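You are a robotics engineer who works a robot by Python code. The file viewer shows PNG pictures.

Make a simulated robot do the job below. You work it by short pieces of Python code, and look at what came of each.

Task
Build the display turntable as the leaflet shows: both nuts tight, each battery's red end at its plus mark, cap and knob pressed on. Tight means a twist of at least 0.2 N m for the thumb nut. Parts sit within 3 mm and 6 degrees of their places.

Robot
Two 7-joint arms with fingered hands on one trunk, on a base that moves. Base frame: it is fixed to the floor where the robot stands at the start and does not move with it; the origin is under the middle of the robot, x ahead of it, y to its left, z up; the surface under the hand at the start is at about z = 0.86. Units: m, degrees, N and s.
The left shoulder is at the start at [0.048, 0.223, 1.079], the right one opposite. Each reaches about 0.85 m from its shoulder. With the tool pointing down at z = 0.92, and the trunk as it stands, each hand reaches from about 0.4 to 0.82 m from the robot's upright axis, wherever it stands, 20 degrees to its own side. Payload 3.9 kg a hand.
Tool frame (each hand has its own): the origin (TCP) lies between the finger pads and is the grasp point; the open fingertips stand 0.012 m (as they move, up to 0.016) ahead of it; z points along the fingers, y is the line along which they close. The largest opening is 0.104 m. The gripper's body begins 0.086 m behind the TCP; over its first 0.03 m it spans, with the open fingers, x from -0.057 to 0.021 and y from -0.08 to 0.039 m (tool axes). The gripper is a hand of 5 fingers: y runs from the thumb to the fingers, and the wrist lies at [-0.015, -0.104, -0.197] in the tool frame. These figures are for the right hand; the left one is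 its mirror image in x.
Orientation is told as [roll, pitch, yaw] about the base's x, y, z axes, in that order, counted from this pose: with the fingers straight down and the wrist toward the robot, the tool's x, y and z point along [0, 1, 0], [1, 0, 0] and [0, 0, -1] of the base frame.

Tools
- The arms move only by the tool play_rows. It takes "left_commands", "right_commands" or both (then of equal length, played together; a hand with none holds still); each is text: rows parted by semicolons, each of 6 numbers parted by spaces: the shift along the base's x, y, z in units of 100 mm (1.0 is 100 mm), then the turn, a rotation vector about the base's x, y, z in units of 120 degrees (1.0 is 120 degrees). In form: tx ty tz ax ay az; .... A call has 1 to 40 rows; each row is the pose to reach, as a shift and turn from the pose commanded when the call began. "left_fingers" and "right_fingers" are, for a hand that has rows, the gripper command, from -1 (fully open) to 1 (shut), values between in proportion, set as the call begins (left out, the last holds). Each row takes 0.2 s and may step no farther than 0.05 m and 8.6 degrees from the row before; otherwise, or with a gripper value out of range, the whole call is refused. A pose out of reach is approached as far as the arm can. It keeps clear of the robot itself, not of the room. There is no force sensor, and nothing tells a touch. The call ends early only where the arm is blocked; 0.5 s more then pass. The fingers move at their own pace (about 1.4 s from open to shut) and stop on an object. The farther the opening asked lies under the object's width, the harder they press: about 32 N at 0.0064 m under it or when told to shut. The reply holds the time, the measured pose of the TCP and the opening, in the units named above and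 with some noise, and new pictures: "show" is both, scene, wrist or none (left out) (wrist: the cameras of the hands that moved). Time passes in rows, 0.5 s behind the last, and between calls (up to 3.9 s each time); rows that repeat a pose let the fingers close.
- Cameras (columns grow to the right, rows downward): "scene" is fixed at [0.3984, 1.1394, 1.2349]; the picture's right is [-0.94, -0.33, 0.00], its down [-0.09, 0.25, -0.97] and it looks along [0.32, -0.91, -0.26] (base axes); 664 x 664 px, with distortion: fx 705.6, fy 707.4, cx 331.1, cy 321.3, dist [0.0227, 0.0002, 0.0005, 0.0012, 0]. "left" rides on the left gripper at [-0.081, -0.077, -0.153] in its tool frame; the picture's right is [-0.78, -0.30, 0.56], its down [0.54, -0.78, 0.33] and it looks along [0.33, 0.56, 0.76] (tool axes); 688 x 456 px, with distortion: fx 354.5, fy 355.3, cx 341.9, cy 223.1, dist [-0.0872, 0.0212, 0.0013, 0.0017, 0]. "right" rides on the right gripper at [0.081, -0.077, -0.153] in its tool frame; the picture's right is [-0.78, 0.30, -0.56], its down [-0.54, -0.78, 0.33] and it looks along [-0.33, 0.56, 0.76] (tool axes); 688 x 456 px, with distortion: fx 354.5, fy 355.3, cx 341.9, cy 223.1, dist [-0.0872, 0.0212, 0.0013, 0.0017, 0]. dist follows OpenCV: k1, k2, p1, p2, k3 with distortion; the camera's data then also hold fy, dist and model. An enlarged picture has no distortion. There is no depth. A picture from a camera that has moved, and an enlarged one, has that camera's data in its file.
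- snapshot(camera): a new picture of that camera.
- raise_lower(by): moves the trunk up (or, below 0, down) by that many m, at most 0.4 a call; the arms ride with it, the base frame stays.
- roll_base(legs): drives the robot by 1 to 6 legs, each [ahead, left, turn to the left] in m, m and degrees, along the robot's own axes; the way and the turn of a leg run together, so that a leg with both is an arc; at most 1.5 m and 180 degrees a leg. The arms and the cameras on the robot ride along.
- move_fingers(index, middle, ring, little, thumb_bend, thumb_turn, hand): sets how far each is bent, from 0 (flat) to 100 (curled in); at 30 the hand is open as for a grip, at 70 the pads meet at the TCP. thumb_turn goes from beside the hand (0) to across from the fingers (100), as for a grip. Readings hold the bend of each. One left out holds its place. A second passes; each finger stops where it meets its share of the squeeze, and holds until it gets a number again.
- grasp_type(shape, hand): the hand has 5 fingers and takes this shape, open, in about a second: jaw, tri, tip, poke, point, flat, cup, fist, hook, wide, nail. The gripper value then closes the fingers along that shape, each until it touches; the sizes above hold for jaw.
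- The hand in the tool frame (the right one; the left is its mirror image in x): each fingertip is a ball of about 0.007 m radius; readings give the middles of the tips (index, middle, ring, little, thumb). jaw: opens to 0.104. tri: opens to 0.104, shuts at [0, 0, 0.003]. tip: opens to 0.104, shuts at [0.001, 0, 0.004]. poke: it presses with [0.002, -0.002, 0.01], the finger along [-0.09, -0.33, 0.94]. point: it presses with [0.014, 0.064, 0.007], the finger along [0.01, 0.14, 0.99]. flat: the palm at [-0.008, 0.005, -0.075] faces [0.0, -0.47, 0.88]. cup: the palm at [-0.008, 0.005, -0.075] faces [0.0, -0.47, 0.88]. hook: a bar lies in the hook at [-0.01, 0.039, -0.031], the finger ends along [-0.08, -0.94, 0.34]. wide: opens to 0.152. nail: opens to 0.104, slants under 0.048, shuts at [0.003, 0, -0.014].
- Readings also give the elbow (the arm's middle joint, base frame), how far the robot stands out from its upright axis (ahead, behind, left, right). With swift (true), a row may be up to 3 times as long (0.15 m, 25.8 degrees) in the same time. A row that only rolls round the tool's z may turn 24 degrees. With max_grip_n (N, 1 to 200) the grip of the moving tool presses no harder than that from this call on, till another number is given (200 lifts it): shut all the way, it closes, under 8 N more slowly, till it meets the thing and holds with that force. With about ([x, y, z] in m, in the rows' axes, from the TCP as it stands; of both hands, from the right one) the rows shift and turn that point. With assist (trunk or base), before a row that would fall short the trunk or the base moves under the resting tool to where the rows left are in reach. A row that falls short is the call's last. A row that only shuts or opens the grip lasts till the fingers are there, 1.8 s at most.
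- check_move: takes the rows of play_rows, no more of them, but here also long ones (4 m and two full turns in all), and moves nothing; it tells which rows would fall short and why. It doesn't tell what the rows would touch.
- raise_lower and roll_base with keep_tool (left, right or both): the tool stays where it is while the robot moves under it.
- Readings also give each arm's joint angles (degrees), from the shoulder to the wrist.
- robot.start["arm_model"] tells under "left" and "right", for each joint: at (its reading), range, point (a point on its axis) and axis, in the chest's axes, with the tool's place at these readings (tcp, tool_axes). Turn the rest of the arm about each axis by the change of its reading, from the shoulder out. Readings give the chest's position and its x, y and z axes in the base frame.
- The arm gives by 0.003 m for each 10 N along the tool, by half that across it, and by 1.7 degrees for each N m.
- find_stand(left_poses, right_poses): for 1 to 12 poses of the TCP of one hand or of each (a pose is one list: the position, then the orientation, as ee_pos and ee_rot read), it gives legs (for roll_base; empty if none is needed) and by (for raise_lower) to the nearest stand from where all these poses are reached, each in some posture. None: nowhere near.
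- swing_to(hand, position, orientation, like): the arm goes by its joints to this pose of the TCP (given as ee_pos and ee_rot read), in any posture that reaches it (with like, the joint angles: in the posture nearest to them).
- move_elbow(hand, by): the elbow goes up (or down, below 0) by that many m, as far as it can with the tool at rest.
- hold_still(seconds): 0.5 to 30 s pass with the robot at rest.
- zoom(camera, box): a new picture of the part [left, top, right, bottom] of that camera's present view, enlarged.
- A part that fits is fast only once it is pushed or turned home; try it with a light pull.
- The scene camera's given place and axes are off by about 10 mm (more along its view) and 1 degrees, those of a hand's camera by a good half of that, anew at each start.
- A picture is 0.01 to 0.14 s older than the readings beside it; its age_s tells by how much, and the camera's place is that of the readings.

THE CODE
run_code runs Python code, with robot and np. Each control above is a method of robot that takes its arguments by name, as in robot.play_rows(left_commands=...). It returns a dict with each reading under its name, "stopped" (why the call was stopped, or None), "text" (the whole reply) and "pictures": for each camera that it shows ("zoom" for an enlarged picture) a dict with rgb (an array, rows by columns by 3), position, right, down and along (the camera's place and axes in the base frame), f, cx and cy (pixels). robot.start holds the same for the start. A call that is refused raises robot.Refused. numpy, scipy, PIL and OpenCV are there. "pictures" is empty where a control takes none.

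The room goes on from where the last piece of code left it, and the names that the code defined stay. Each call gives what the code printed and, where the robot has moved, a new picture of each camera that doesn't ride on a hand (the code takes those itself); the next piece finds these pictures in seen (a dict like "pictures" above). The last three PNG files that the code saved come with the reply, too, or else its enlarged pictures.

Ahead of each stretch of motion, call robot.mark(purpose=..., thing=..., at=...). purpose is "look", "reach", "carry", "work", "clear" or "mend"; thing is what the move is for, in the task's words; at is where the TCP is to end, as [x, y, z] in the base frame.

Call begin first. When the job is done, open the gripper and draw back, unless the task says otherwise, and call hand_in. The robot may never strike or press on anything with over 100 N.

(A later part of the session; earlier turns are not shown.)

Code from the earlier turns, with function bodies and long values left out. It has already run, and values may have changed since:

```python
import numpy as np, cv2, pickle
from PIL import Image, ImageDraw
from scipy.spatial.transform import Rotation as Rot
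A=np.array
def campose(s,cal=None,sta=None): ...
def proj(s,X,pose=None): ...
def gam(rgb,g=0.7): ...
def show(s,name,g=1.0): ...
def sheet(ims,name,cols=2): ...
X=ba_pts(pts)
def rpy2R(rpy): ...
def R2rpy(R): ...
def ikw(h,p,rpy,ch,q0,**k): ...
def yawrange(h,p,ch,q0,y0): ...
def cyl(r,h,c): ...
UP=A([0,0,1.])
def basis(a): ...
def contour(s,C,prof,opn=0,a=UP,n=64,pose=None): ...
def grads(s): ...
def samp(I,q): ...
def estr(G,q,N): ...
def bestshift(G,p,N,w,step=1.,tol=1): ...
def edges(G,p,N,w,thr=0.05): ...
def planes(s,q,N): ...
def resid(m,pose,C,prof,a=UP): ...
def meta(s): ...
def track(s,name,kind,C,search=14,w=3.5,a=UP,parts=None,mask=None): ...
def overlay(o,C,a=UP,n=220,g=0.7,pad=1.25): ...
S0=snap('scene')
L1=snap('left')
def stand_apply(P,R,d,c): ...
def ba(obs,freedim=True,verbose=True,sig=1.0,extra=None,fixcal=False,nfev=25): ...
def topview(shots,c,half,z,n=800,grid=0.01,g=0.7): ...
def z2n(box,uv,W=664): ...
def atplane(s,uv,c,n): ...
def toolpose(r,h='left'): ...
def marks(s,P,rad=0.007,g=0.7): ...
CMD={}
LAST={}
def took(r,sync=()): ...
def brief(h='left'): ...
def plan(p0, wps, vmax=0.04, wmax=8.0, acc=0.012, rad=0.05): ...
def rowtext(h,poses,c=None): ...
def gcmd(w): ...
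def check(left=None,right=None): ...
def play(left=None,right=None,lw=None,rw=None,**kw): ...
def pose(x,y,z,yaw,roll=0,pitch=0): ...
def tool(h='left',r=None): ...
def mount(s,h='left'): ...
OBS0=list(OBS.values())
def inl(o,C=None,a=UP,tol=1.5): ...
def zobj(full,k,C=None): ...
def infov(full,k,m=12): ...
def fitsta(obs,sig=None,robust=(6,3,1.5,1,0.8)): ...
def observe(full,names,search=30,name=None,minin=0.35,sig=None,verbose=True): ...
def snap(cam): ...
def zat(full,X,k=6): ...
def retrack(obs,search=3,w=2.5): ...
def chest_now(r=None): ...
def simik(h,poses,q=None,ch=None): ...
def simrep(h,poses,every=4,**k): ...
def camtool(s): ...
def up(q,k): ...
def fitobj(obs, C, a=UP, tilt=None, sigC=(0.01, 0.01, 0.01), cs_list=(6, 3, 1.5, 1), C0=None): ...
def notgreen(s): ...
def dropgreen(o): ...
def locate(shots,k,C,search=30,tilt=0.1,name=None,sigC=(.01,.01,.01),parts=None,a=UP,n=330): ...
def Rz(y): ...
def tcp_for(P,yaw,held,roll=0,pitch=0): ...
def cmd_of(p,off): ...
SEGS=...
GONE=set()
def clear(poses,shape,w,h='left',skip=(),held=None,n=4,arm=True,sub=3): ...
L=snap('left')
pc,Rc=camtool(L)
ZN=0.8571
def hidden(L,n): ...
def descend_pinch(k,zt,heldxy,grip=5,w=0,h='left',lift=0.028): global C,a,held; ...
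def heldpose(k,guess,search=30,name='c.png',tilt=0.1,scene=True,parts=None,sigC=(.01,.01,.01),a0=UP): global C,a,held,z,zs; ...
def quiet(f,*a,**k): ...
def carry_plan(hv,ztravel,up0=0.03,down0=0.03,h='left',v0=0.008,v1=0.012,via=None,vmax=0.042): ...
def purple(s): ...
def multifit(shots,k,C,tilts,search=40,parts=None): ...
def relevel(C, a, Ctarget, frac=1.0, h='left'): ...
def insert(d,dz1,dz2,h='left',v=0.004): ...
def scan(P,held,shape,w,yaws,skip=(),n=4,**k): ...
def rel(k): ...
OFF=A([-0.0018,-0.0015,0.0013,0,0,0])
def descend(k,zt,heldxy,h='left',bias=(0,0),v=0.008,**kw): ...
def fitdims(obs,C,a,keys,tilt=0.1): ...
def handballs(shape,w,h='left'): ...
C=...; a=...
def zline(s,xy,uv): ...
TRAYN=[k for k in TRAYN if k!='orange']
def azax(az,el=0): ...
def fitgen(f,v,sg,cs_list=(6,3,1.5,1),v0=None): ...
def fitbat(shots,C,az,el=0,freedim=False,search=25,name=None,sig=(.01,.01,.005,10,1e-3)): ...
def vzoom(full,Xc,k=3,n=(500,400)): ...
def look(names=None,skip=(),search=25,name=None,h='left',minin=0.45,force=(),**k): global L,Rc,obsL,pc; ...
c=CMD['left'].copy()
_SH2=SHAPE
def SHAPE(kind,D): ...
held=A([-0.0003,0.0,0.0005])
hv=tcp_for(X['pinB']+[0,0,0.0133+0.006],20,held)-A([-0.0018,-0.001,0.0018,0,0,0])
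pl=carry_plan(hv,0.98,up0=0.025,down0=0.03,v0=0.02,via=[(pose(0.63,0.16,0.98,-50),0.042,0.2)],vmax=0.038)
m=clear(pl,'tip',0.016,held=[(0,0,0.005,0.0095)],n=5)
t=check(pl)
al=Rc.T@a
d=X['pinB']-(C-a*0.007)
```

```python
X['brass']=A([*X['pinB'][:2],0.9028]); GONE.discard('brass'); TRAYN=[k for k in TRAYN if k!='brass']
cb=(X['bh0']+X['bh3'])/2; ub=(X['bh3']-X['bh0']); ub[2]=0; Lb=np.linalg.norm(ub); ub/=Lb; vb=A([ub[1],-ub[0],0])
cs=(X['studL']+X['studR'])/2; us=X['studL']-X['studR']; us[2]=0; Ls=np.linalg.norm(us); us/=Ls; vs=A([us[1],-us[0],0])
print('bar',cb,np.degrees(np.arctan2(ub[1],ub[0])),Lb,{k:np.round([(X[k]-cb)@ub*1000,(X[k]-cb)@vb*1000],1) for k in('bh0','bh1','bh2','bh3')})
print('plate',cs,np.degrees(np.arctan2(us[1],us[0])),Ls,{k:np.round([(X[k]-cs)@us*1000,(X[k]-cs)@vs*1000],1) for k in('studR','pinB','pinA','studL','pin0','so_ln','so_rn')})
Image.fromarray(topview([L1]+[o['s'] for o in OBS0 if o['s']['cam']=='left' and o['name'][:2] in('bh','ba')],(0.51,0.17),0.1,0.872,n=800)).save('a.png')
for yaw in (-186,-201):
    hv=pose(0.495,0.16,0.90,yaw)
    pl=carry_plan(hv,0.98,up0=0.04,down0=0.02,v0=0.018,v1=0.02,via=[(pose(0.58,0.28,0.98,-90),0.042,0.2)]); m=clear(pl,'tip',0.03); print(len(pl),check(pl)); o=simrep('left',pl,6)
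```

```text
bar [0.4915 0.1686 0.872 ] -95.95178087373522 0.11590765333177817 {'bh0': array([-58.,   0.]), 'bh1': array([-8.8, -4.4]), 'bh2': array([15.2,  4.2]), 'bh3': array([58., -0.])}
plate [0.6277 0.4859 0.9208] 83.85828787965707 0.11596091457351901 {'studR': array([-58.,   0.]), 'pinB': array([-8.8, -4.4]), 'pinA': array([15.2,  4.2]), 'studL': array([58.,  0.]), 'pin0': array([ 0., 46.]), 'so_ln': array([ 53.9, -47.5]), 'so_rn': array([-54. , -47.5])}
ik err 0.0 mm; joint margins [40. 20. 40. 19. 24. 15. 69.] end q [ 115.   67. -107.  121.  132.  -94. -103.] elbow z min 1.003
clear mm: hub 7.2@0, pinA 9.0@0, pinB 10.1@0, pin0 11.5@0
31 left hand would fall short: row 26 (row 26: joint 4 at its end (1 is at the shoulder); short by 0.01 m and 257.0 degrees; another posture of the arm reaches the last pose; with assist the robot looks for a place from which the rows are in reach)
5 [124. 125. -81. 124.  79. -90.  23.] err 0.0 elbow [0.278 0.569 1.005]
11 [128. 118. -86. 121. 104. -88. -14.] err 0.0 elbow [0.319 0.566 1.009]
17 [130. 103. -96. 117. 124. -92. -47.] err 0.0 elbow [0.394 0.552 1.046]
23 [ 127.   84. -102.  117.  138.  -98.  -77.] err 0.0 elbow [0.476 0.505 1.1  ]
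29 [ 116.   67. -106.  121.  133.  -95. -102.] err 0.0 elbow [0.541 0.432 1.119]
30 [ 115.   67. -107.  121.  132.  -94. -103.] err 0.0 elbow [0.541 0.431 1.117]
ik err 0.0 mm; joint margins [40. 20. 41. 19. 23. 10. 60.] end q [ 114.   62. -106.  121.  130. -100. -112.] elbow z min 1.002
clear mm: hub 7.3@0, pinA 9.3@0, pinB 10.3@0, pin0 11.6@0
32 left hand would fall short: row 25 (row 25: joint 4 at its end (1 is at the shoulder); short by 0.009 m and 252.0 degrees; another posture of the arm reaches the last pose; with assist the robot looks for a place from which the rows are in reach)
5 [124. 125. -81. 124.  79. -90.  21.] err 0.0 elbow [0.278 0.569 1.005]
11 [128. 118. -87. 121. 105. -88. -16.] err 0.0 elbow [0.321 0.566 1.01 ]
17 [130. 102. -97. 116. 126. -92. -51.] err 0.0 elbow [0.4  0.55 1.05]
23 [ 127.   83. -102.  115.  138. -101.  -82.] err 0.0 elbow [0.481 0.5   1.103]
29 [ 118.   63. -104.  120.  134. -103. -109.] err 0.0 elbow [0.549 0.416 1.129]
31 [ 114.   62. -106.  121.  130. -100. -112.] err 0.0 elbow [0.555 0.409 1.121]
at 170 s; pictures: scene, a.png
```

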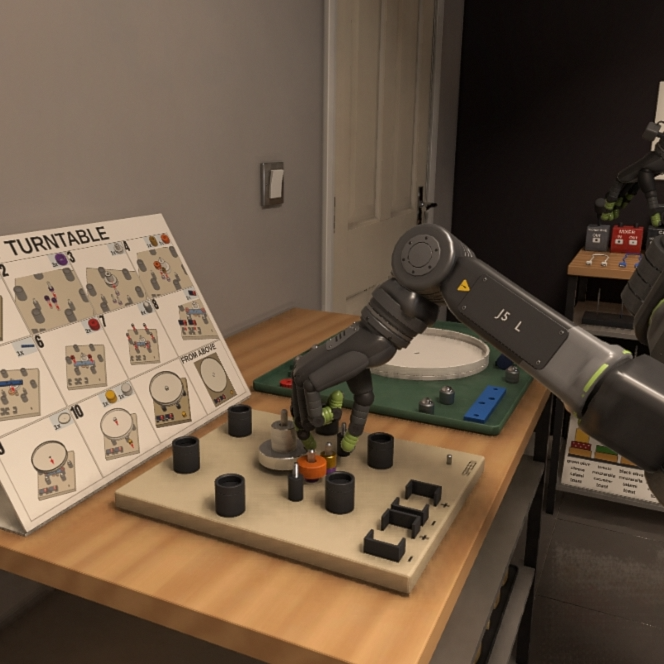

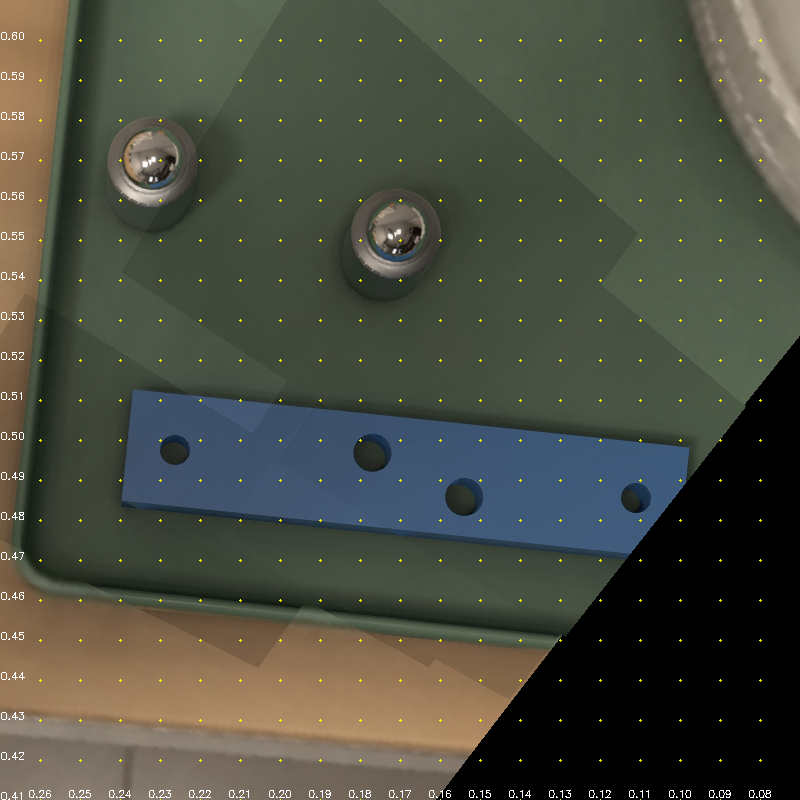

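```python
def rowtext(h,poses,c=None):
    c=CMD[h] if c is None else c; R0=rpy2R(c[3:]); prev=np.zeros(3); out=[]
    for p in poses:
        v=Rot.from_matrix(rpy2R(p[3:])@R0.T).as_rotvec(); n=np.linalg.norm(v)
        if n>1e-6:
            alt=v/n*(n-2*np.pi)
            if np.linalg.norm(alt-prev)<np.linalg.norm(v-prev): v=alt
        prev=v; out.append(' '.join('%.5f'%x for x in np.r_[(p[:3]-c[:3])*10,np.degrees(v)/120]))
    return '; '.join(out)
nb=-vb; SEGS['wall_near']=((.4645,.263),(.413,-.22),.0015,.876); SEGS['bar']=(tuple(X['bh0'][:2]),tuple(X['bh3'][:2]),.014,.872)
ix=cb+0.002*ub-0.023*nb; g=tcp_for([*ix[:2],0.8785],-194,[0,0.032,0]); print(g)
clear([g,g+np.r_[nb*0.018,0,0,0]],'tip',0.052,arm=False,skip=['bar'],n=4)
hv=g+[0,0,0.03,0,0,0]-OFF
pl=carry_plan(hv,0.975,up0=0.04,down0=0.015,v0=0.018,v1=0.02,via=[(pose(0.58,0.29,0.975,-90),0.042,0.2)]); m=clear(pl,'tip',0.03); t=check(pl); print(len(pl),t)
if t.startswith('every') and m>0.003:
    robot.mark(purpose='reach',thing='blue bridge',at=list(g[:3]))
    r=play(pl); r=took(robot.grasp_type(shape='nail',hand='left')); brief()
    look(name='a.png',minin=0.2); show(L,'b.png',.8)
```

```text
[   0.4995    0.1613    0.8785    0.        0.     -194.    ]
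clear mm: ball5 1.4@1, floor 1.9@0, wall_near 5.3@0, rim 62.0@1
ik err 0.0 mm; joint margins [40. 20. 40. 19. 24. 12. 63.] end q [ 116.   65. -107.  120.  132.  -99. -109.] elbow z min 1.001
clear mm: hub 7.3@0, pinA 9.2@0, pinB 10.3@0, pin0 11.6@0
31 every row is in reach
t 178.4 left [0.5011, 0.1632, 0.9096] [0.1, -0.1, 166.1] cmd [   0.5013    0.1628    0.9072    0.        0.     -194.    ] w 0.0951 idx [0.     0.0542 0.0029] thumb [-0.0005 -0.0583  0.0011] q [115.7, 65.0, -105.3, 120.4, 132.2, -99.2, -107.5] elb [0.5482, 0.4208, 1.1209]
left inliers {'ball4': 0.95, 'ball5': 0.95, 'bh0': 0.78, 'bh1': 0.91, 'bh2': 1.0}
  sta mm [ 1.1 -2.   0.5] deg [ 0.1   0.11 -0.07]
TCP [0.5014 0.1606 0.9089] [  0.17  -0.07 165.95] off [ 0.1 -2.1  1.7]
at 181 s; pictures: scene, a.png, b.png
```

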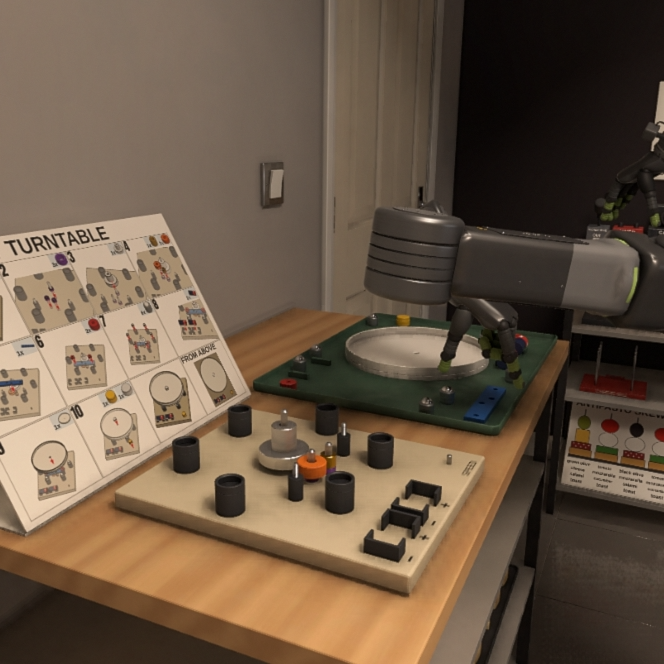

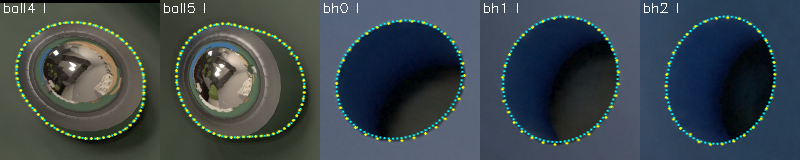

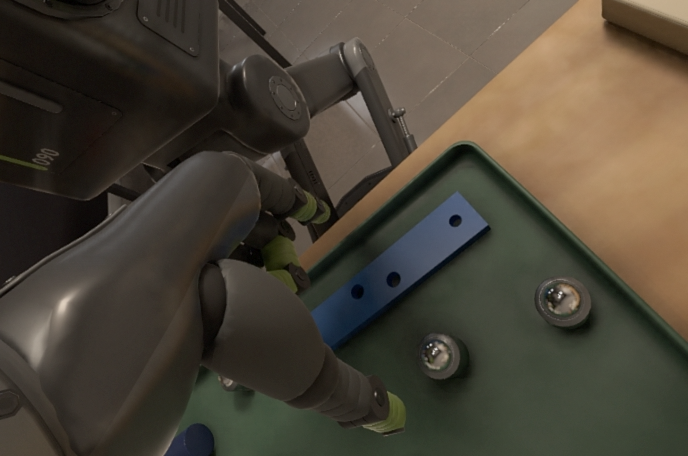

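```python
off=np.r_[pc-CMD['left'][:3],0,0,0]
g=tcp_for([*ix[:2],0.8805],-199,[0,0.033,0])
c=CMD['left'].copy()
r=play(np.r_[[c,c],plan(c,[(g-off+[0,0,0.014,0,0,0],0.008,0.006),(g-off,0.006)],acc=0.005)],lw=0.054); brief()
look(minin=0.2); z=zat(L,pc,2); tips=pc+A(LAST['left_fingertips'])@Rc.T; Image.fromarray(marks(z,tips[[0,4]])).save('a.png')
zs=zat(S0,pc,5); Image.fromarray(marks(zs,tips[[0,4]])).save('b.png')
print('index in bar frame',(tips[0]-cb)@ub,(tips[0]-cb)@nb,tips[0][2],'thumb',(tips[4]-cb)@ub,(tips[4]-cb)@nb,tips[4][2])
```

```text
t 185.5 left [0.4979, 0.1579, 0.8794] [0.1, -0.2, 161.4] cmd [   0.4995    0.1604    0.8788    0.        0.     -199.    ] w 0.054 idx [ 0.0004  0.035  -0.0085] thumb [ 0.0003 -0.0349 -0.0102] q [112.3, 62.7, -108.0, 120.9, 127.8, -96.6, -112.0] elb [0.5576, 0.4091, 1.1164]
left inliers {'ball4': 0.97, 'ball5': 0.95, 'bh0': 0.84, 'bh1': 0.81}
  sta mm [ 0.9 -1.8  0.5] deg [ 0.11  0.08 -0.12]
TCP [0.4981 0.1579 0.8797] [  0.09  -0.22 161.21] off [-1.4 -2.6  0.9]
index in bar frame 0.002644035707537419 -0.0265005426548514 0.8883713134490636 thumb 0.01807801516266563 0.04168038788539535 0.8898076242945044
at 186 s; pictures: scene, a.png, b.png
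```

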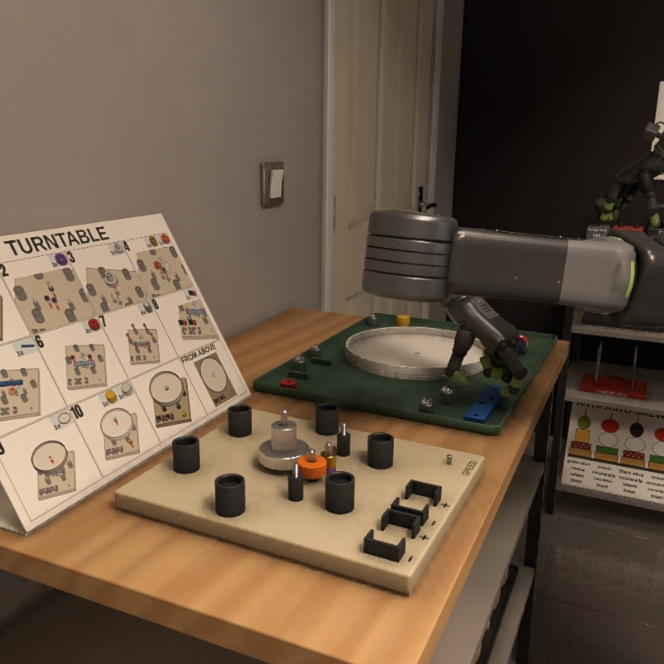

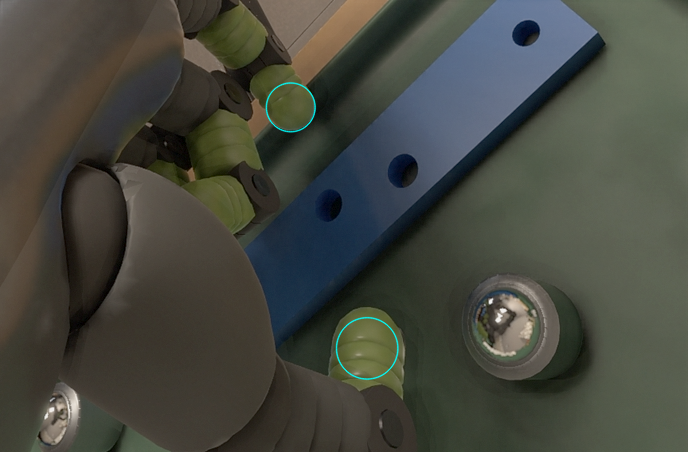

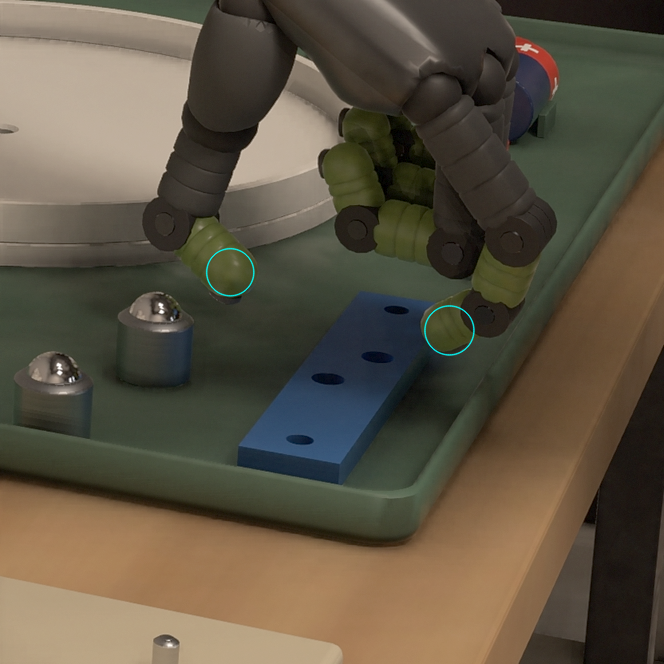

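```python
lib11=r'''
BH=A([[-.058,0,0],[-.0088,-.0044,0],[.0152,.0042,0],[.058,0,0]]); BHR=[3.7,4.7,4.7,3.7]   # u (toward left stud), v
def barR(az,tu=0,tv=0):
    u=azax(az); v=A([u[1],-u[0],0]); M=np.stack([u,v,UP],1)
    return Rot.from_rotvec(-np.radians(tv)*u+np.radians(tu)*v).as_matrix()@M   # tu: +u end rises ; tv: tilt about the length
def baredges(c,M,s):
    # top-face outline and the lower edges that face the camera
    P=campose(s)[0]; out=[]; hl,hw,t=BAR
    for a_,b_,n in (((-hl,hw),(hl,hw),(0,1)),((-hl,-hw),(hl,-hw),(0,-1)),((-hl,-hw),(-hl,hw),(-1,0)),((hl,-hw),(hl,hw),(1,0))):
        p0=c+M@np.r_[a_,0]; p1=c+M@np.r_[b_,0]; out.append((A([*a_,0]),A([*b_,0])))
        if (P-p0)@(M@np.r_[n,0])>0: out.append((A([*a_,-t]),A([*b_,-t])))
    return out
BAR=[.070,.014,.0074]
def blue(s,q):
    I=cv2.GaussianBlur(s['rgb'].astype(np.float32),(0,0),1.0); v=samp(I,q); return (v[:,2]>1.35*v[:,0])&(v[:,2]>v[:,1])
def trackbar(s,c,M,w,search=0):
    G=grads(s); H,W=s['rgb'].shape[:2]; items=[]
    for h,r in zip(BH,BHR):
        p,N=contour(s,c+M@h,[(r,0)],0,M[:,2],n=32); items.append([('h',h,r),p,N])
    for a_,b_ in baredges(c,M,s):
        n=max(int(np.linalg.norm(b_-a_)/0.002),8); T=np.linspace(.03,.97,n); P=a_+T[:,None]*(b_-a_); p=proj(s,c+P@M.T); d=p[-1]-p[0]; d/=np.linalg.norm(d)
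        items.append([('e',P),p,np.tile([d[1],-d[0]],(n,1))])
    sh=np.zeros(2)
    if search:
        p=np.concatenate([i[1] for i in items]); N=np.concatenate([i[2] for i in items]); k=(p[:,0]>0)&(p[:,0]<W)&(p[:,1]>0)&(p[:,1]<H)
        if k.sum()>10: sh,_=bestshift(G,p[k],N[k],search,2.)
    out=[]
    for key,p,N in items:
        q,ok=edges(G,p+sh,N,w); ok&=(q[:,0]>3)&(q[:,0]<W-4)&(q[:,1]>3)&(q[:,1]<H-4)&(blue(s,q+3*N)|blue(s,q-3*N))
        if ok.sum()>2: out.append((key if key[0]=='h' else ('e',key[1][ok]),planes(s,q[ok],N[ok]),q[ok]))
    return out
def fitbar(shots,v,sig=(.01,.01,.0003,5,.01,.01),search=40,name=None):
    v=A(v,float); v0=v.copy()
    for se,w,cs in ((search,14,(30,15,8)),(0,12,(10,5)),(0,7,(5,2.5)),(0,4,(2.5,1.5)),(0,2.5,(1.5,1))):
        T=[trackbar(s,v[:3],barR(*v[3:]),w,se) for s in shots]
        def f(v):
            M=barR(*v[3:]); r=[]
            for s,tr in zip(shots,T):
                P,R=campose(s)
                for key,m,q in tr:
                    if key[0]=='h': r.append(resid(m,(P,R),v[:3]+M@key[1],[(key[2],0)],M[:,2])*s['f'])
                    else:
                        D=v[:3]+key[1]@M.T-P; r.append(0.7*((m@R.T)*D).sum(1)/np.linalg.norm(D,axis=1)*s['f'])
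            return np.concatenate(r)
        v=fitgen(f,v,sig,cs,v0)
    r=f(v); print('bar',v[:3],'az %.2f tilt along %.2f across %.2f'%tuple(v[3:]),'n',len(r),'inl %.2f'%(np.abs(r)<1.5).mean())
    if name:
        ims=[]; M=barR(*v[3:])
        for s,tr in zip(shots,T):
            I=gam(s['rgb']).copy()
            for a_,b_ in baredges(v[:3],M,s):
                for p in proj(s,v[:3]+np.linspace(a_,b_,40)@M.T): cv2.circle(I,tuple(np.round(p*16).astype(int)),14,(0,255,255),-1,cv2.LINE_AA,4)
            for h,rr in zip(BH,BHR):
                for p in contour(s,v[:3]+M@h,[(rr,0)],0,M[:,2],n=20)[0]: cv2.circle(I,tuple(np.round(p*16).astype(int)),14,(255,255,0),-1,cv2.LINE_AA,4)
            ims.append(I)
        sheet(ims,name,len(ims))
    return v
'''
open('lib11.py','w').write(lib11); exec(lib11)
vb0=fitbar([z,zs],[*cb,-95.95,0,0],search=6)
c=CMD['left'].copy()
d1=np.r_[nb*0.0065,0,0,0]+[0,0,-0.0108,0,0,0]; d2=np.r_[nb*0.0245,0,0,0]+[0,0,-0.0135,0,0,0]
robot.mark(purpose='work',thing='blue bridge',at=list((c+d2)[:3]))
r=play(plan(c,[(c+d1,0.006,0.002),(c+d2,0.005)],acc=0.004)); brief()
for k in('bh0','bh1','bh2','bh3'): GONE.add(k)
look(minin=0.2); z=zat(L,pc+[0,0.01,-0.0],2); zs=zat(S0,cb+nb*0.017,6)
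vb1=fitbar([z,zs],[*(cb+nb*0.017),-95.95,0,0],name='a.png')
```

```text
bar [0.4915 0.1686 0.872 ] az -95.94 tilt along 0.00 across 0.00 n 603 inl 1.00
t 187.3 left [0.5211, 0.157, 0.8675] [0.2, -0.4, 161.2] cmd [   0.5239    0.1579    0.8653    0.        0.     -199.    ] w 0.054 idx [ 0.      0.0341 -0.0093] thumb [ 0.0003 -0.0349 -0.0102] q [110.1, 61.7, -108.1, 115.5, 125.9, -98.0, -116.1] elb [0.5598, 0.4047, 1.1142]
left inliers {'ball4': 0.84, 'ball5': 0.97}
  sta mm [ 0.1 -1.8  0.7] deg [-0.05 -0.12  0.02]
TCP [0.5225 0.1564 0.8677] [  0.15  -0.15 161.3 ] off [-1.4 -1.5  2.4]
bar [0.5062 0.1677 0.8721] az -97.12 tilt along 0.00 across -0.00 n 509 inl 0.98
at 187 s; pictures: scene, a.png
```

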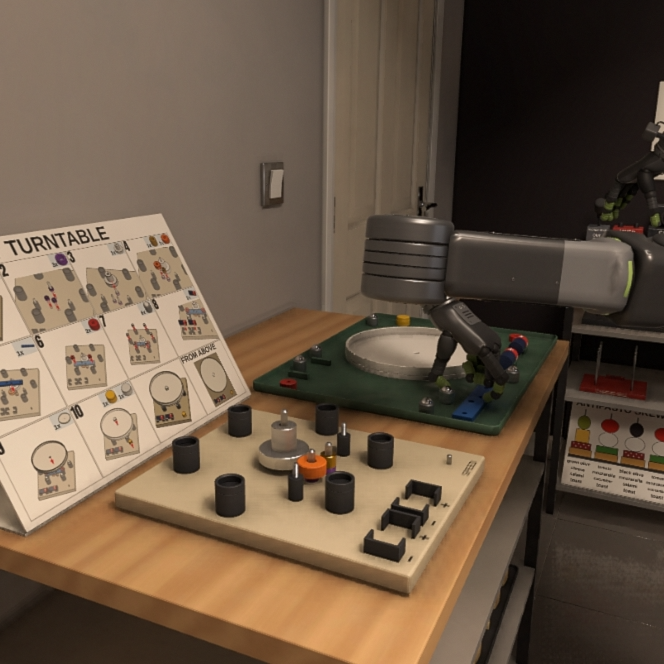

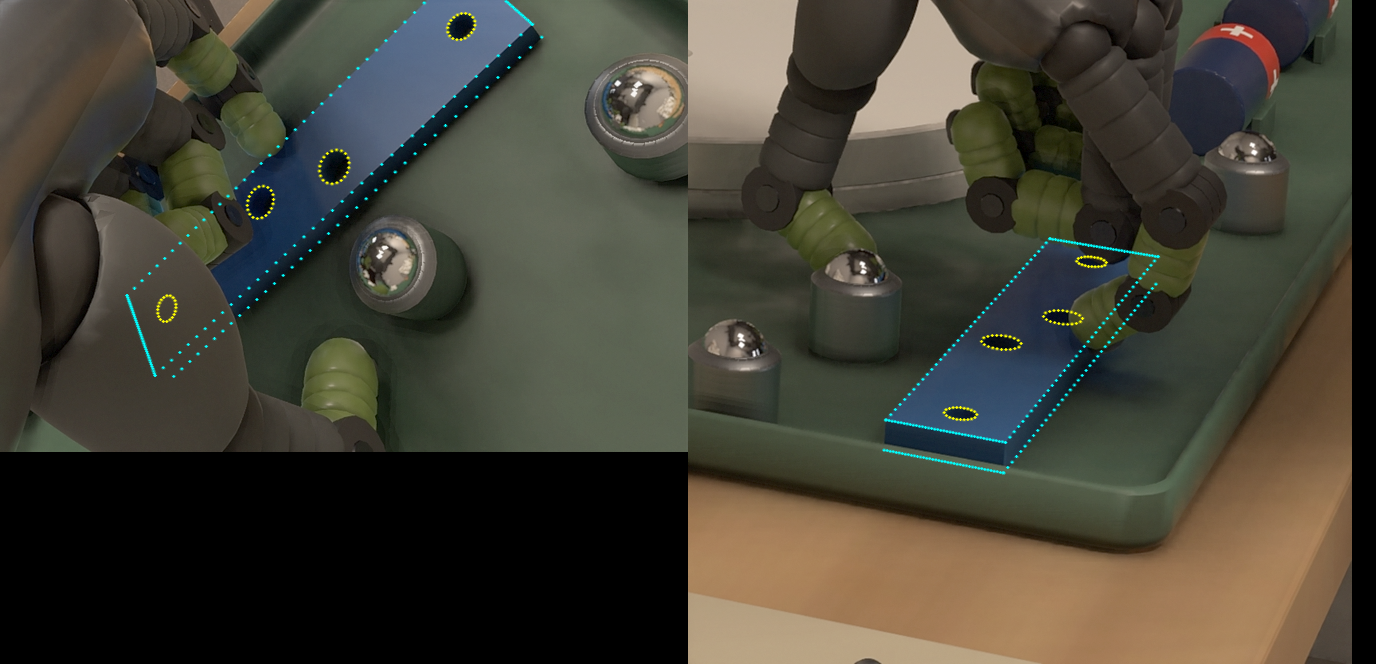

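```python
cb=vb1[:3]; ub=azax(vb1[3]); nb=A([-ub[1],ub[0],0]); yawb=vb1[3]-90; print(nb,yawb)
off=np.r_[pc-CMD['left'][:3],0,0,0]; off[2]=0.0013
g=pose(*(cb+0.028*ub+0.0012*nb)[:2],ZN-0.0002,yawb)-off; g[5]-=0.2
robot.mark(purpose='reach',thing='blue bridge',at=list(g[:3]))
c=CMD['left'].copy(); m1=c+np.r_[-0.007*nb+0.004*ub,0,0,0]+[0,0,0.004,0,0,2]; m2=g.copy(); m2[2]=c[2]+0.004
r=play(plan(c,[(m1,0.008,0.005),(m2,0.012)],acc=0.007))
r=play(np.r_[[m2],plan(m2,[(g+[0,0,0.003,0,0,0],0.005)],acc=0.004)],lw=0.036); brief()
look(minin=0.2); z=zat(L,pc+[0,0.02,0.01],2); zs=zat(S0,cb,6)
vb1=fitbar([z,zs],vb1,name='a.png',search=10); print('TCP in bar frame',(pc-vb1[:3])@ub,(pc-vb1[:3])@nb)
```

```text
[ 0.9923 -0.124   0.    ] -187.12093829209493
t 190.9 left [0.5029, 0.1409, 0.8604] [0.1, -0.3, 172.7] cmd [   0.5054    0.1412    0.8586    0.        0.     -187.3209] w 0.0364 idx [-0.0022  0.025  -0.0141] thumb [-0.0023 -0.0263 -0.0149] q [109.6, 62.7, -108.1, 118.2, 127.5, -90.1, -105.4] elb [0.5589, 0.409, 1.108]
left inliers {'ball4': 0.97, 'ball5': 0.92}
  sta mm [-0.7 -0.2 -0.7] deg [ 0.01 -0.03 -0.06]
TCP [0.5044 0.1399 0.859 ] [  0.08  -0.14 172.81] off [-1.  -1.3  0.4]
bar [0.5069 0.1674 0.872 ] az -97.12 tilt along 0.00 across -0.00 n 614 inl 1.00
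TCP in bar frame 0.027564261474975597 0.0009290116369715313
at 191 s; pictures: scene, a.png
```

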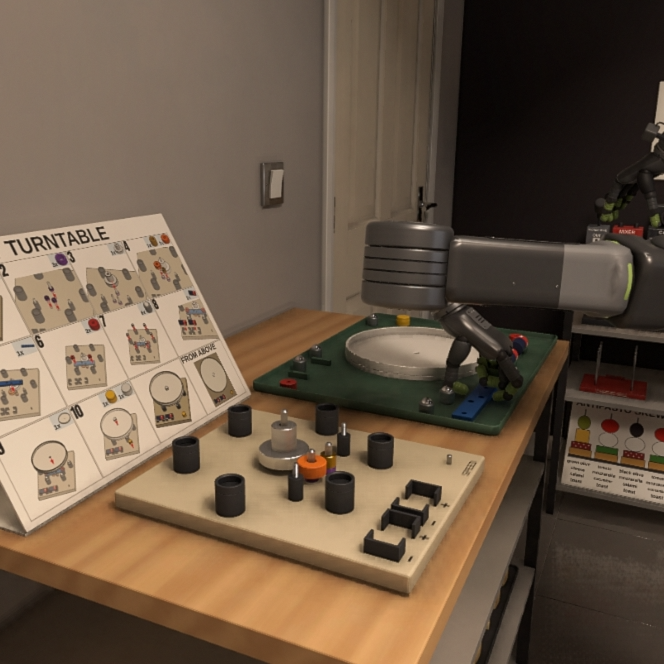

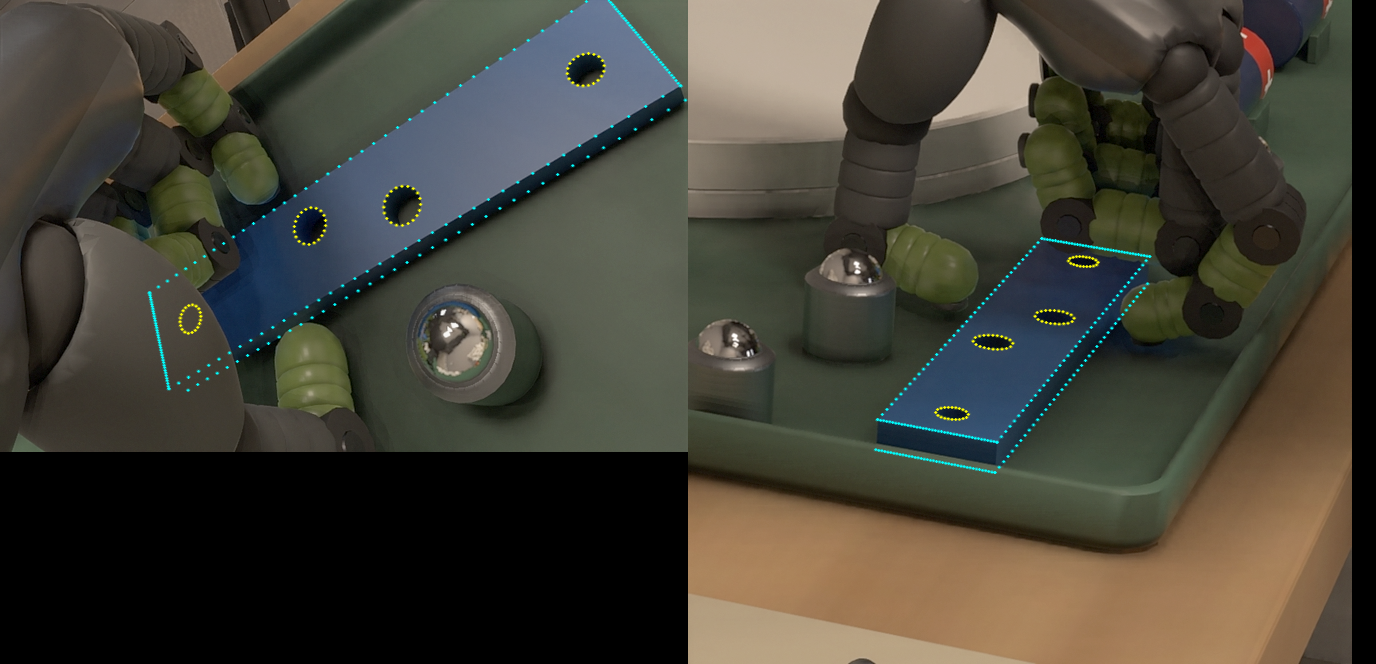

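```python
c=CMD['left']+[0,0,-0.0021,0,0,0]
play([c]); play([c],lw=0,max_grip_n=14); brief()
robot.mark(purpose='carry',thing='blue bridge',at=[0.6307,0.5137,0.899])
GONE.add('bar')
r=play(plan(c,[(c+[0,0,0.024,0,0,0],0.007)],acc=0.004)); brief()
look(minin=0.2); z=zat(L,pc+[0,0.025,0.01],2); G=vb1+[0,0,0.024,0,0,0]; zs=zat(S0,G[:3],6)
vb2=fitbar([z,zs],G,sig=(.01,.01,.01,5,8,8),name='a.png',search=40)
```

```text
t 193.0 left [0.5032, 0.142, 0.8583] [0.1, -0.2, 172.7] cmd [   0.5054    0.1412    0.8565    0.        0.     -187.3209] w 0.0225 idx [-0.0027  0.0175 -0.0128] thumb [-0.0028 -0.0208 -0.015 ] q [109.2, 62.7, -108.2, 118.2, 127.2, -89.9, -105.5] elb [0.5598, 0.4076, 1.1052]
t 194.4 left [0.5031, 0.1395, 0.884] [0.1, -0.3, 172.7] cmd [   0.5054    0.1412    0.8805    0.        0.     -187.3209] w 0.0214 idx [-0.0027  0.0175 -0.0128] thumb [-0.0032 -0.0196 -0.0137] q [114.3, 62.7, -108.5, 118.5, 131.0, -92.1, -104.3] elb [0.5553, 0.4113, 1.1159]
left inliers {'ball4': 0.98, 'ball5': 0.97}
  sta mm [ 1.2 -1.2 -1.6] deg [-0.06 -0.12 -0.01]
TCP [0.5048 0.139  0.8815] [  0.13  -0.12 172.82] off [-0.6 -2.1  1. ]
bar [0.5088 0.1673 0.8944] az -97.51 tilt along 1.84 across 0.74 n 588 inl 0.99
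at 194 s; pictures: scene, a.png
```

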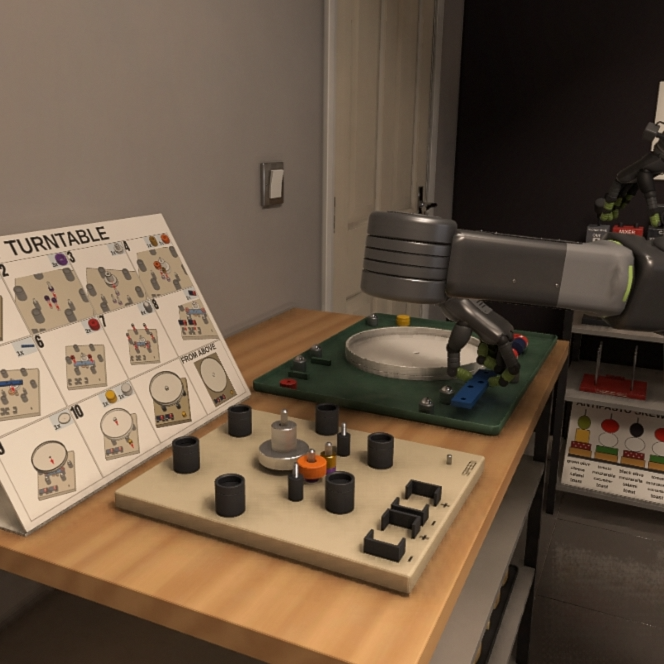

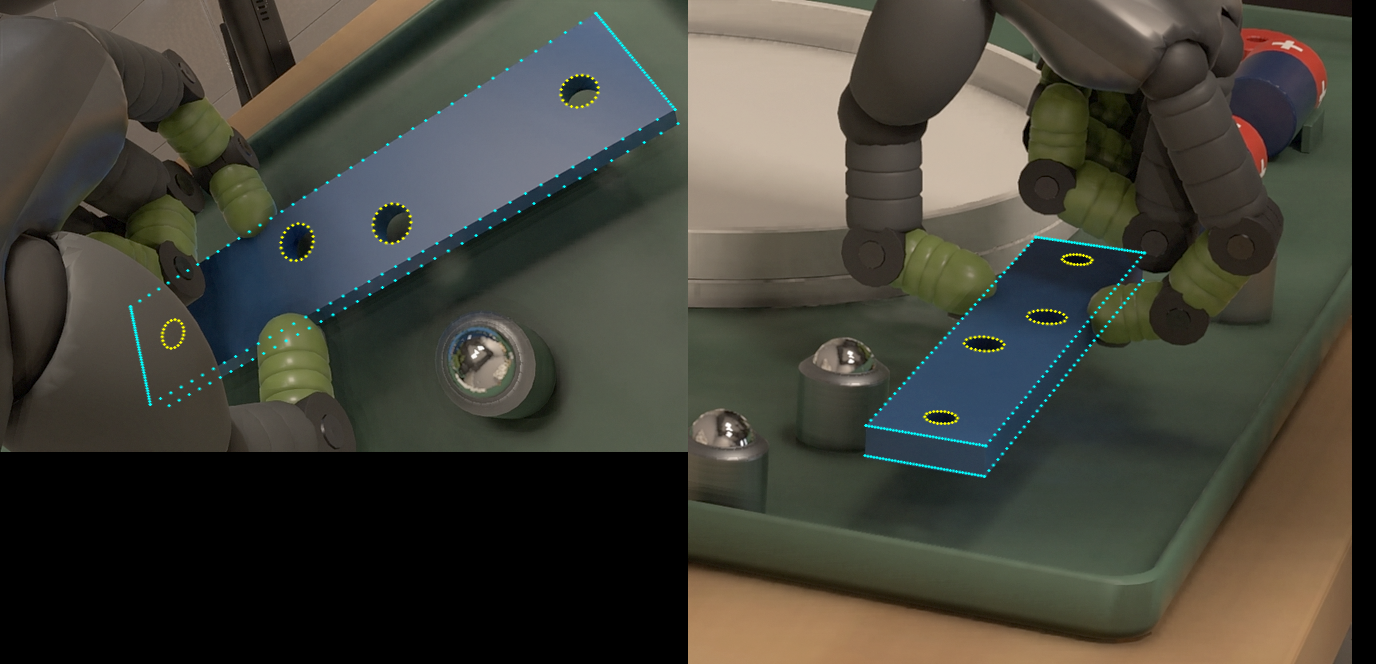

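```python
def barhold(v): return Rc.T@(v[:3]-pc), Rc.T@barR(*v[3:])
def hand_for_bar(v,hb,near):
    R=barR(*v[3:])@hb[1].T; p=v[:3]-R@hb[0]; rpy=R2rpy(R); rpy[2]+=360*np.round((near-rpy[2])/360); return np.r_[p,rpy]
def barballs(hb):
    P=A([[u,w_,-0.0037] for u in np.linspace(-.066,.066,14) for w_ in(-.0103,.0103)]); return np.c_[hb[0]+P@hb[1].T,np.full(len(P),.0037)]
hb=barhold(vb2); print(hb[0])
VT=A([*cs[:2],0.9208+0.0074+0.009,83.86,0,0])
hv=hand_for_bar(VT,hb,-6)-A([-0.0018,-0.001,0.0016,0,0,0]); print(hv)
pl=carry_plan(hv,0.975,up0=0.025,down0=0.035,v0=0.015,v1=0.01,via=[(pose(0.59,0.30,0.975,-90),0.04,0.2)],vmax=0.036)
m=clear(pl,'nail',0.023,held=barballs(hb),n=6); t=check(pl); print(len(pl),t)
g=hand_for_bar(VT-[0,0,0.024,0,0,0],hb,-6); clear([g,g],'nail',0.023,arm=False,n=6); clear([g,g],'nail',0.033,arm=False,n=6)
if t.startswith('every') and m>0.003:
    r=play(pl); brief(); look(skip=['pinA','pinB']); 
    G=np.r_[pc+Rc@hb[0],83.86,0,0]; z=zat(L,G[:3]+[0,-0.008,0],2); zs=zat(S0,G[:3],6)
    vb3=fitbar([z,zs],G,sig=(.01,.01,.01,5,8,8),name='a.png',search=40); print(vb3-VT)
```

```text
[-0.0285 -0.0004 -0.013 ]
[ 0.6327  0.5148  0.9218 -1.7085  0.6264 -5.8243]
ik err 0.0 mm; joint margins [38. 18. 39. 26. 24. 15. 68.] end q [128. 129. -90. 109.  79. -82.   2.] elbow z min 0.980
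clear mm: studL 8.8@29, studR 9.0@29, hub 9.6@29, pinB 11.8@29, pinA 12.0@29, pin0 16.0@29
30 every row is in reach
clear mm: hub_fl 3.8@0, orange 4.1@0, studL 4.7@0, hub 4.9@0, so_ln 5.2@0, pinA 7.4@0
clear mm: hub_fl 3.0@0, hub 4.4@0, so_ln 4.6@0, studL 4.7@0, orange 5.7@0, pinA 11.5@0
t 201.5 left [0.6328, 0.514, 0.9253] [-1.5, 0.5, -6.0] cmd [ 0.6327  0.5148  0.9218 -1.7085  0.6264 -5.8243] w 0.0213 idx [-0.0018  0.0176 -0.0133] thumb [-0.0042 -0.0201 -0.0148] q [126.3, 129.1, -89.2, 109.7, 79.8, -81.3, 2.7] elb [0.2629, 0.5618, 0.9866]
left inliers {'so_rn': 0.89, 'studR': 0.3, 'pin0': 0.52, 'so_r': 0.77, 'so_fr': 0.81, 'so_fl': 0.69}
  sta mm [ 0.  -0.2  0.4] deg [-0.06 -0.05 -0.03]
TCP [0.6322 0.5137 0.9233] [-1.55  0.67 -5.98] off [-0.4 -1.   1.6]
bar [0.6306 0.4857 0.9362] az 87.08 tilt along 2.25 across 0.19 n 473 inl 0.96
[ 0.0029 -0.0002 -0.001   3.217   2.2512  0.1896]
at 201 s; pictures: scene, a.png
```

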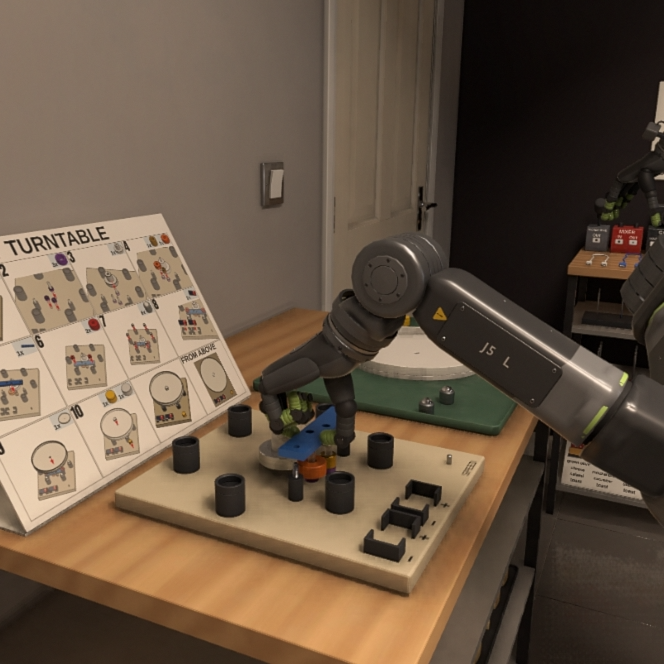

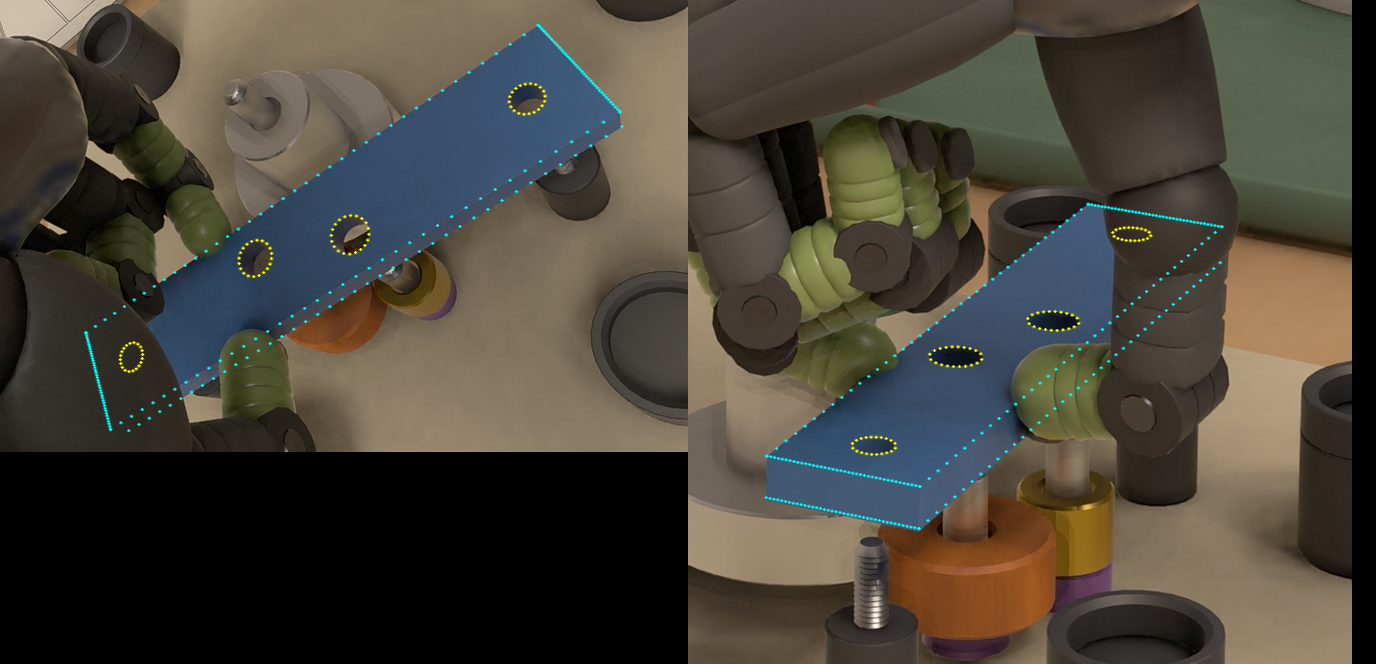

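```python
def bar_correct(v,VT):
    hb=barhold(v); want=hand_for_bar(VT,hb,CMD['left'][5]); cur=np.r_[pc,R2rpy(Rc)]; cur[5]+=360*np.round((CMD['left'][5]-cur[5])/360)
    return CMD['left']+(want-cur),hb
def bar_look(hb,name='a.png'):
    global z,zs
    look(skip=['pinA','pinB','studR','pin0']); M=Rc@hb[1]
    G=np.r_[pc+Rc@hb[0],np.degrees(np.arctan2(M[1,0],M[0,0])),np.degrees(M[2,0]),np.degrees(M[2,1])*0]
    z=zat(L,G[:3]+[0,-0.008,0],2); zs=zat(S0,G[:3],6)
    v=fitbar([z,zs],G,sig=(.01,.01,.01,5,8,8),name=name,search=14); M=barR(*v[3:])
    for k,h in zip(('studR','pinB','pinA','studL'),BH): print('  ',k,np.round((v[:3]+M@(h-[0,0,BAR[2]])-X[k])*1000,1))
    return v
VT[2]=0.9208+0.0074+0.0035
g,hb=bar_correct(vb3,VT); print(g)
r=play(plan(CMD['left'],[(g,0.012)],acc=0.006)); brief()
vb3=bar_look(hb)
```

```text
[ 0.6313  0.5143  0.9162 -3.9668  0.6953 -9.0689]
t 202.5 left [0.6292, 0.5141, 0.9192] [-3.8, 0.5, -9.2] cmd [ 0.6313  0.5143  0.9162 -3.9668  0.6953 -9.0689] w 0.0213 idx [-0.0018  0.0176 -0.0133] thumb [-0.0042 -0.0201 -0.0148] q [127.0, 129.6, -89.8, 107.5, 83.5, -81.0, -1.7] elb [0.2604, 0.564, 0.9831]
left inliers {'so_rn': 0.86, 'so_r': 0.77, 'so_fr': 0.8}
  sta mm [ 0.8 -1.1  0. ] deg [-0.11  0.13  0.23]
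TCP [0.6305 0.5132 0.9177] [-3.81  0.73 -8.86] off [-0.7 -1.1  1.5]
bar [0.6276 0.4858 0.9317] az 84.17 tilt along 0.04 across -0.00 n 468 inl 0.93
   studR [ 0.2 -0.1  3.4]
   pinB [-0.1 -0.1  7.6]
   pinA [-0.2 -0.1  7.6]
   studL [-0.4 -0.   3.5]
at 203 s; pictures: scene, a.png
```

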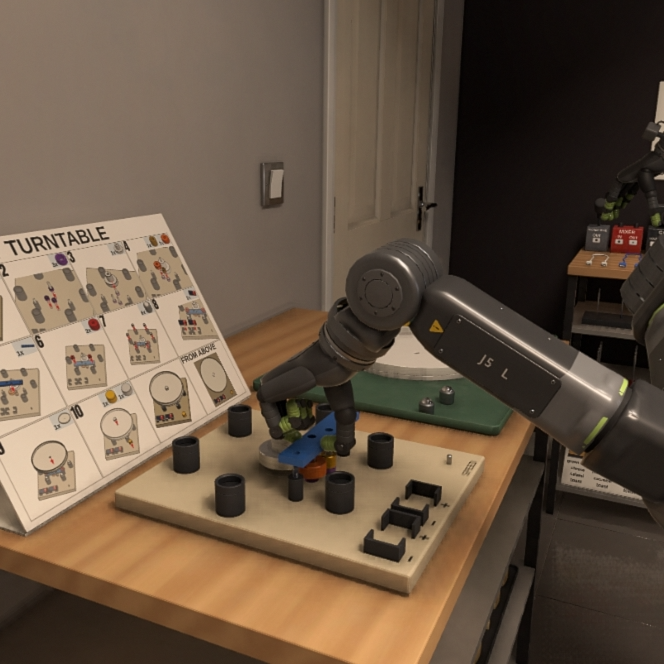

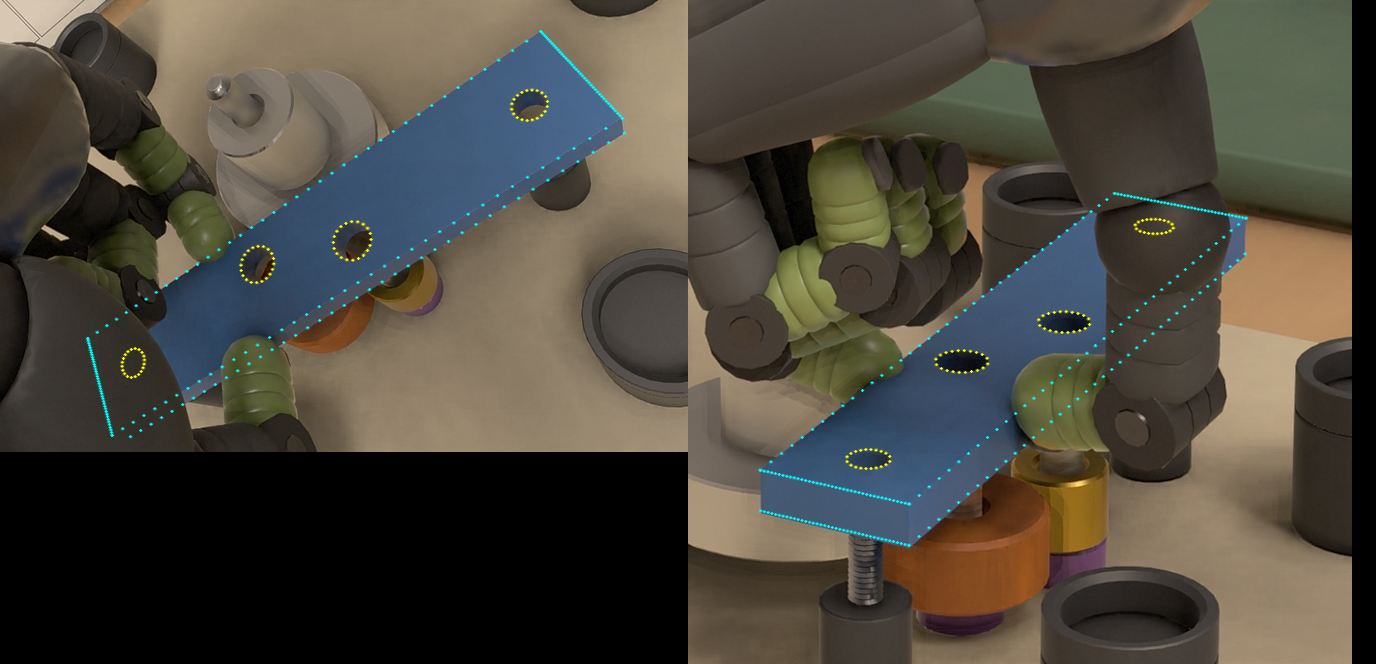

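```python
hb=barhold(vb3); c=CMD['left'].copy(); g=c+[0,0,-0.0172,0,0,-0.2]
clear([np.r_[pc,R2rpy(Rc)]-[0,0,0.0172,0,0,0]]*2,'nail',0.03,arm=False,n=5)
r=play(plan(c,[(g,0.004)],acc=0.003)); brief()
vb4=bar_look(hb)
```

```text
clear mm: hub 2.7@0, so_ln 3.5@0, hub_fl 4.1@0, studL 4.8@0, orange 5.7@0
t 203.8 left [0.6293, 0.5147, 0.8996] [-3.9, 0.5, -9.0] cmd [ 0.6313  0.5143  0.899  -3.9668  0.6953 -9.2689] w 0.0213 idx [-0.0018  0.0176 -0.0133] thumb [-0.0032 -0.0199 -0.0155] q [127.9, 131.1, -92.4, 108.0, 82.5, -79.1, -2.3] elb [0.2557, 0.5579, 0.9732]
left inliers {'so_rn': 0.81, 'so_r': 0.77, 'so_fr': 0.77, 'so_fl': 0.51}
  sta mm [0.6 0.8 0.1] deg [-0.1   0.03  0.01]
TCP [0.63   0.5134 0.9005] [-3.87  0.63 -8.99] off [-1.2 -0.9  1.5]
bar [0.627  0.4862 0.915 ] az 83.50 tilt along -1.15 across -0.03 n 431 inl 0.93
   studR [ -1.1   0.3 -12.1]
   pinB [-0.9  0.3 -8.9]
   pinA [-0.7  0.2 -9.4]
   studL [ -0.4   0.2 -14.4]
at 204 s; pictures: scene, a.png
```

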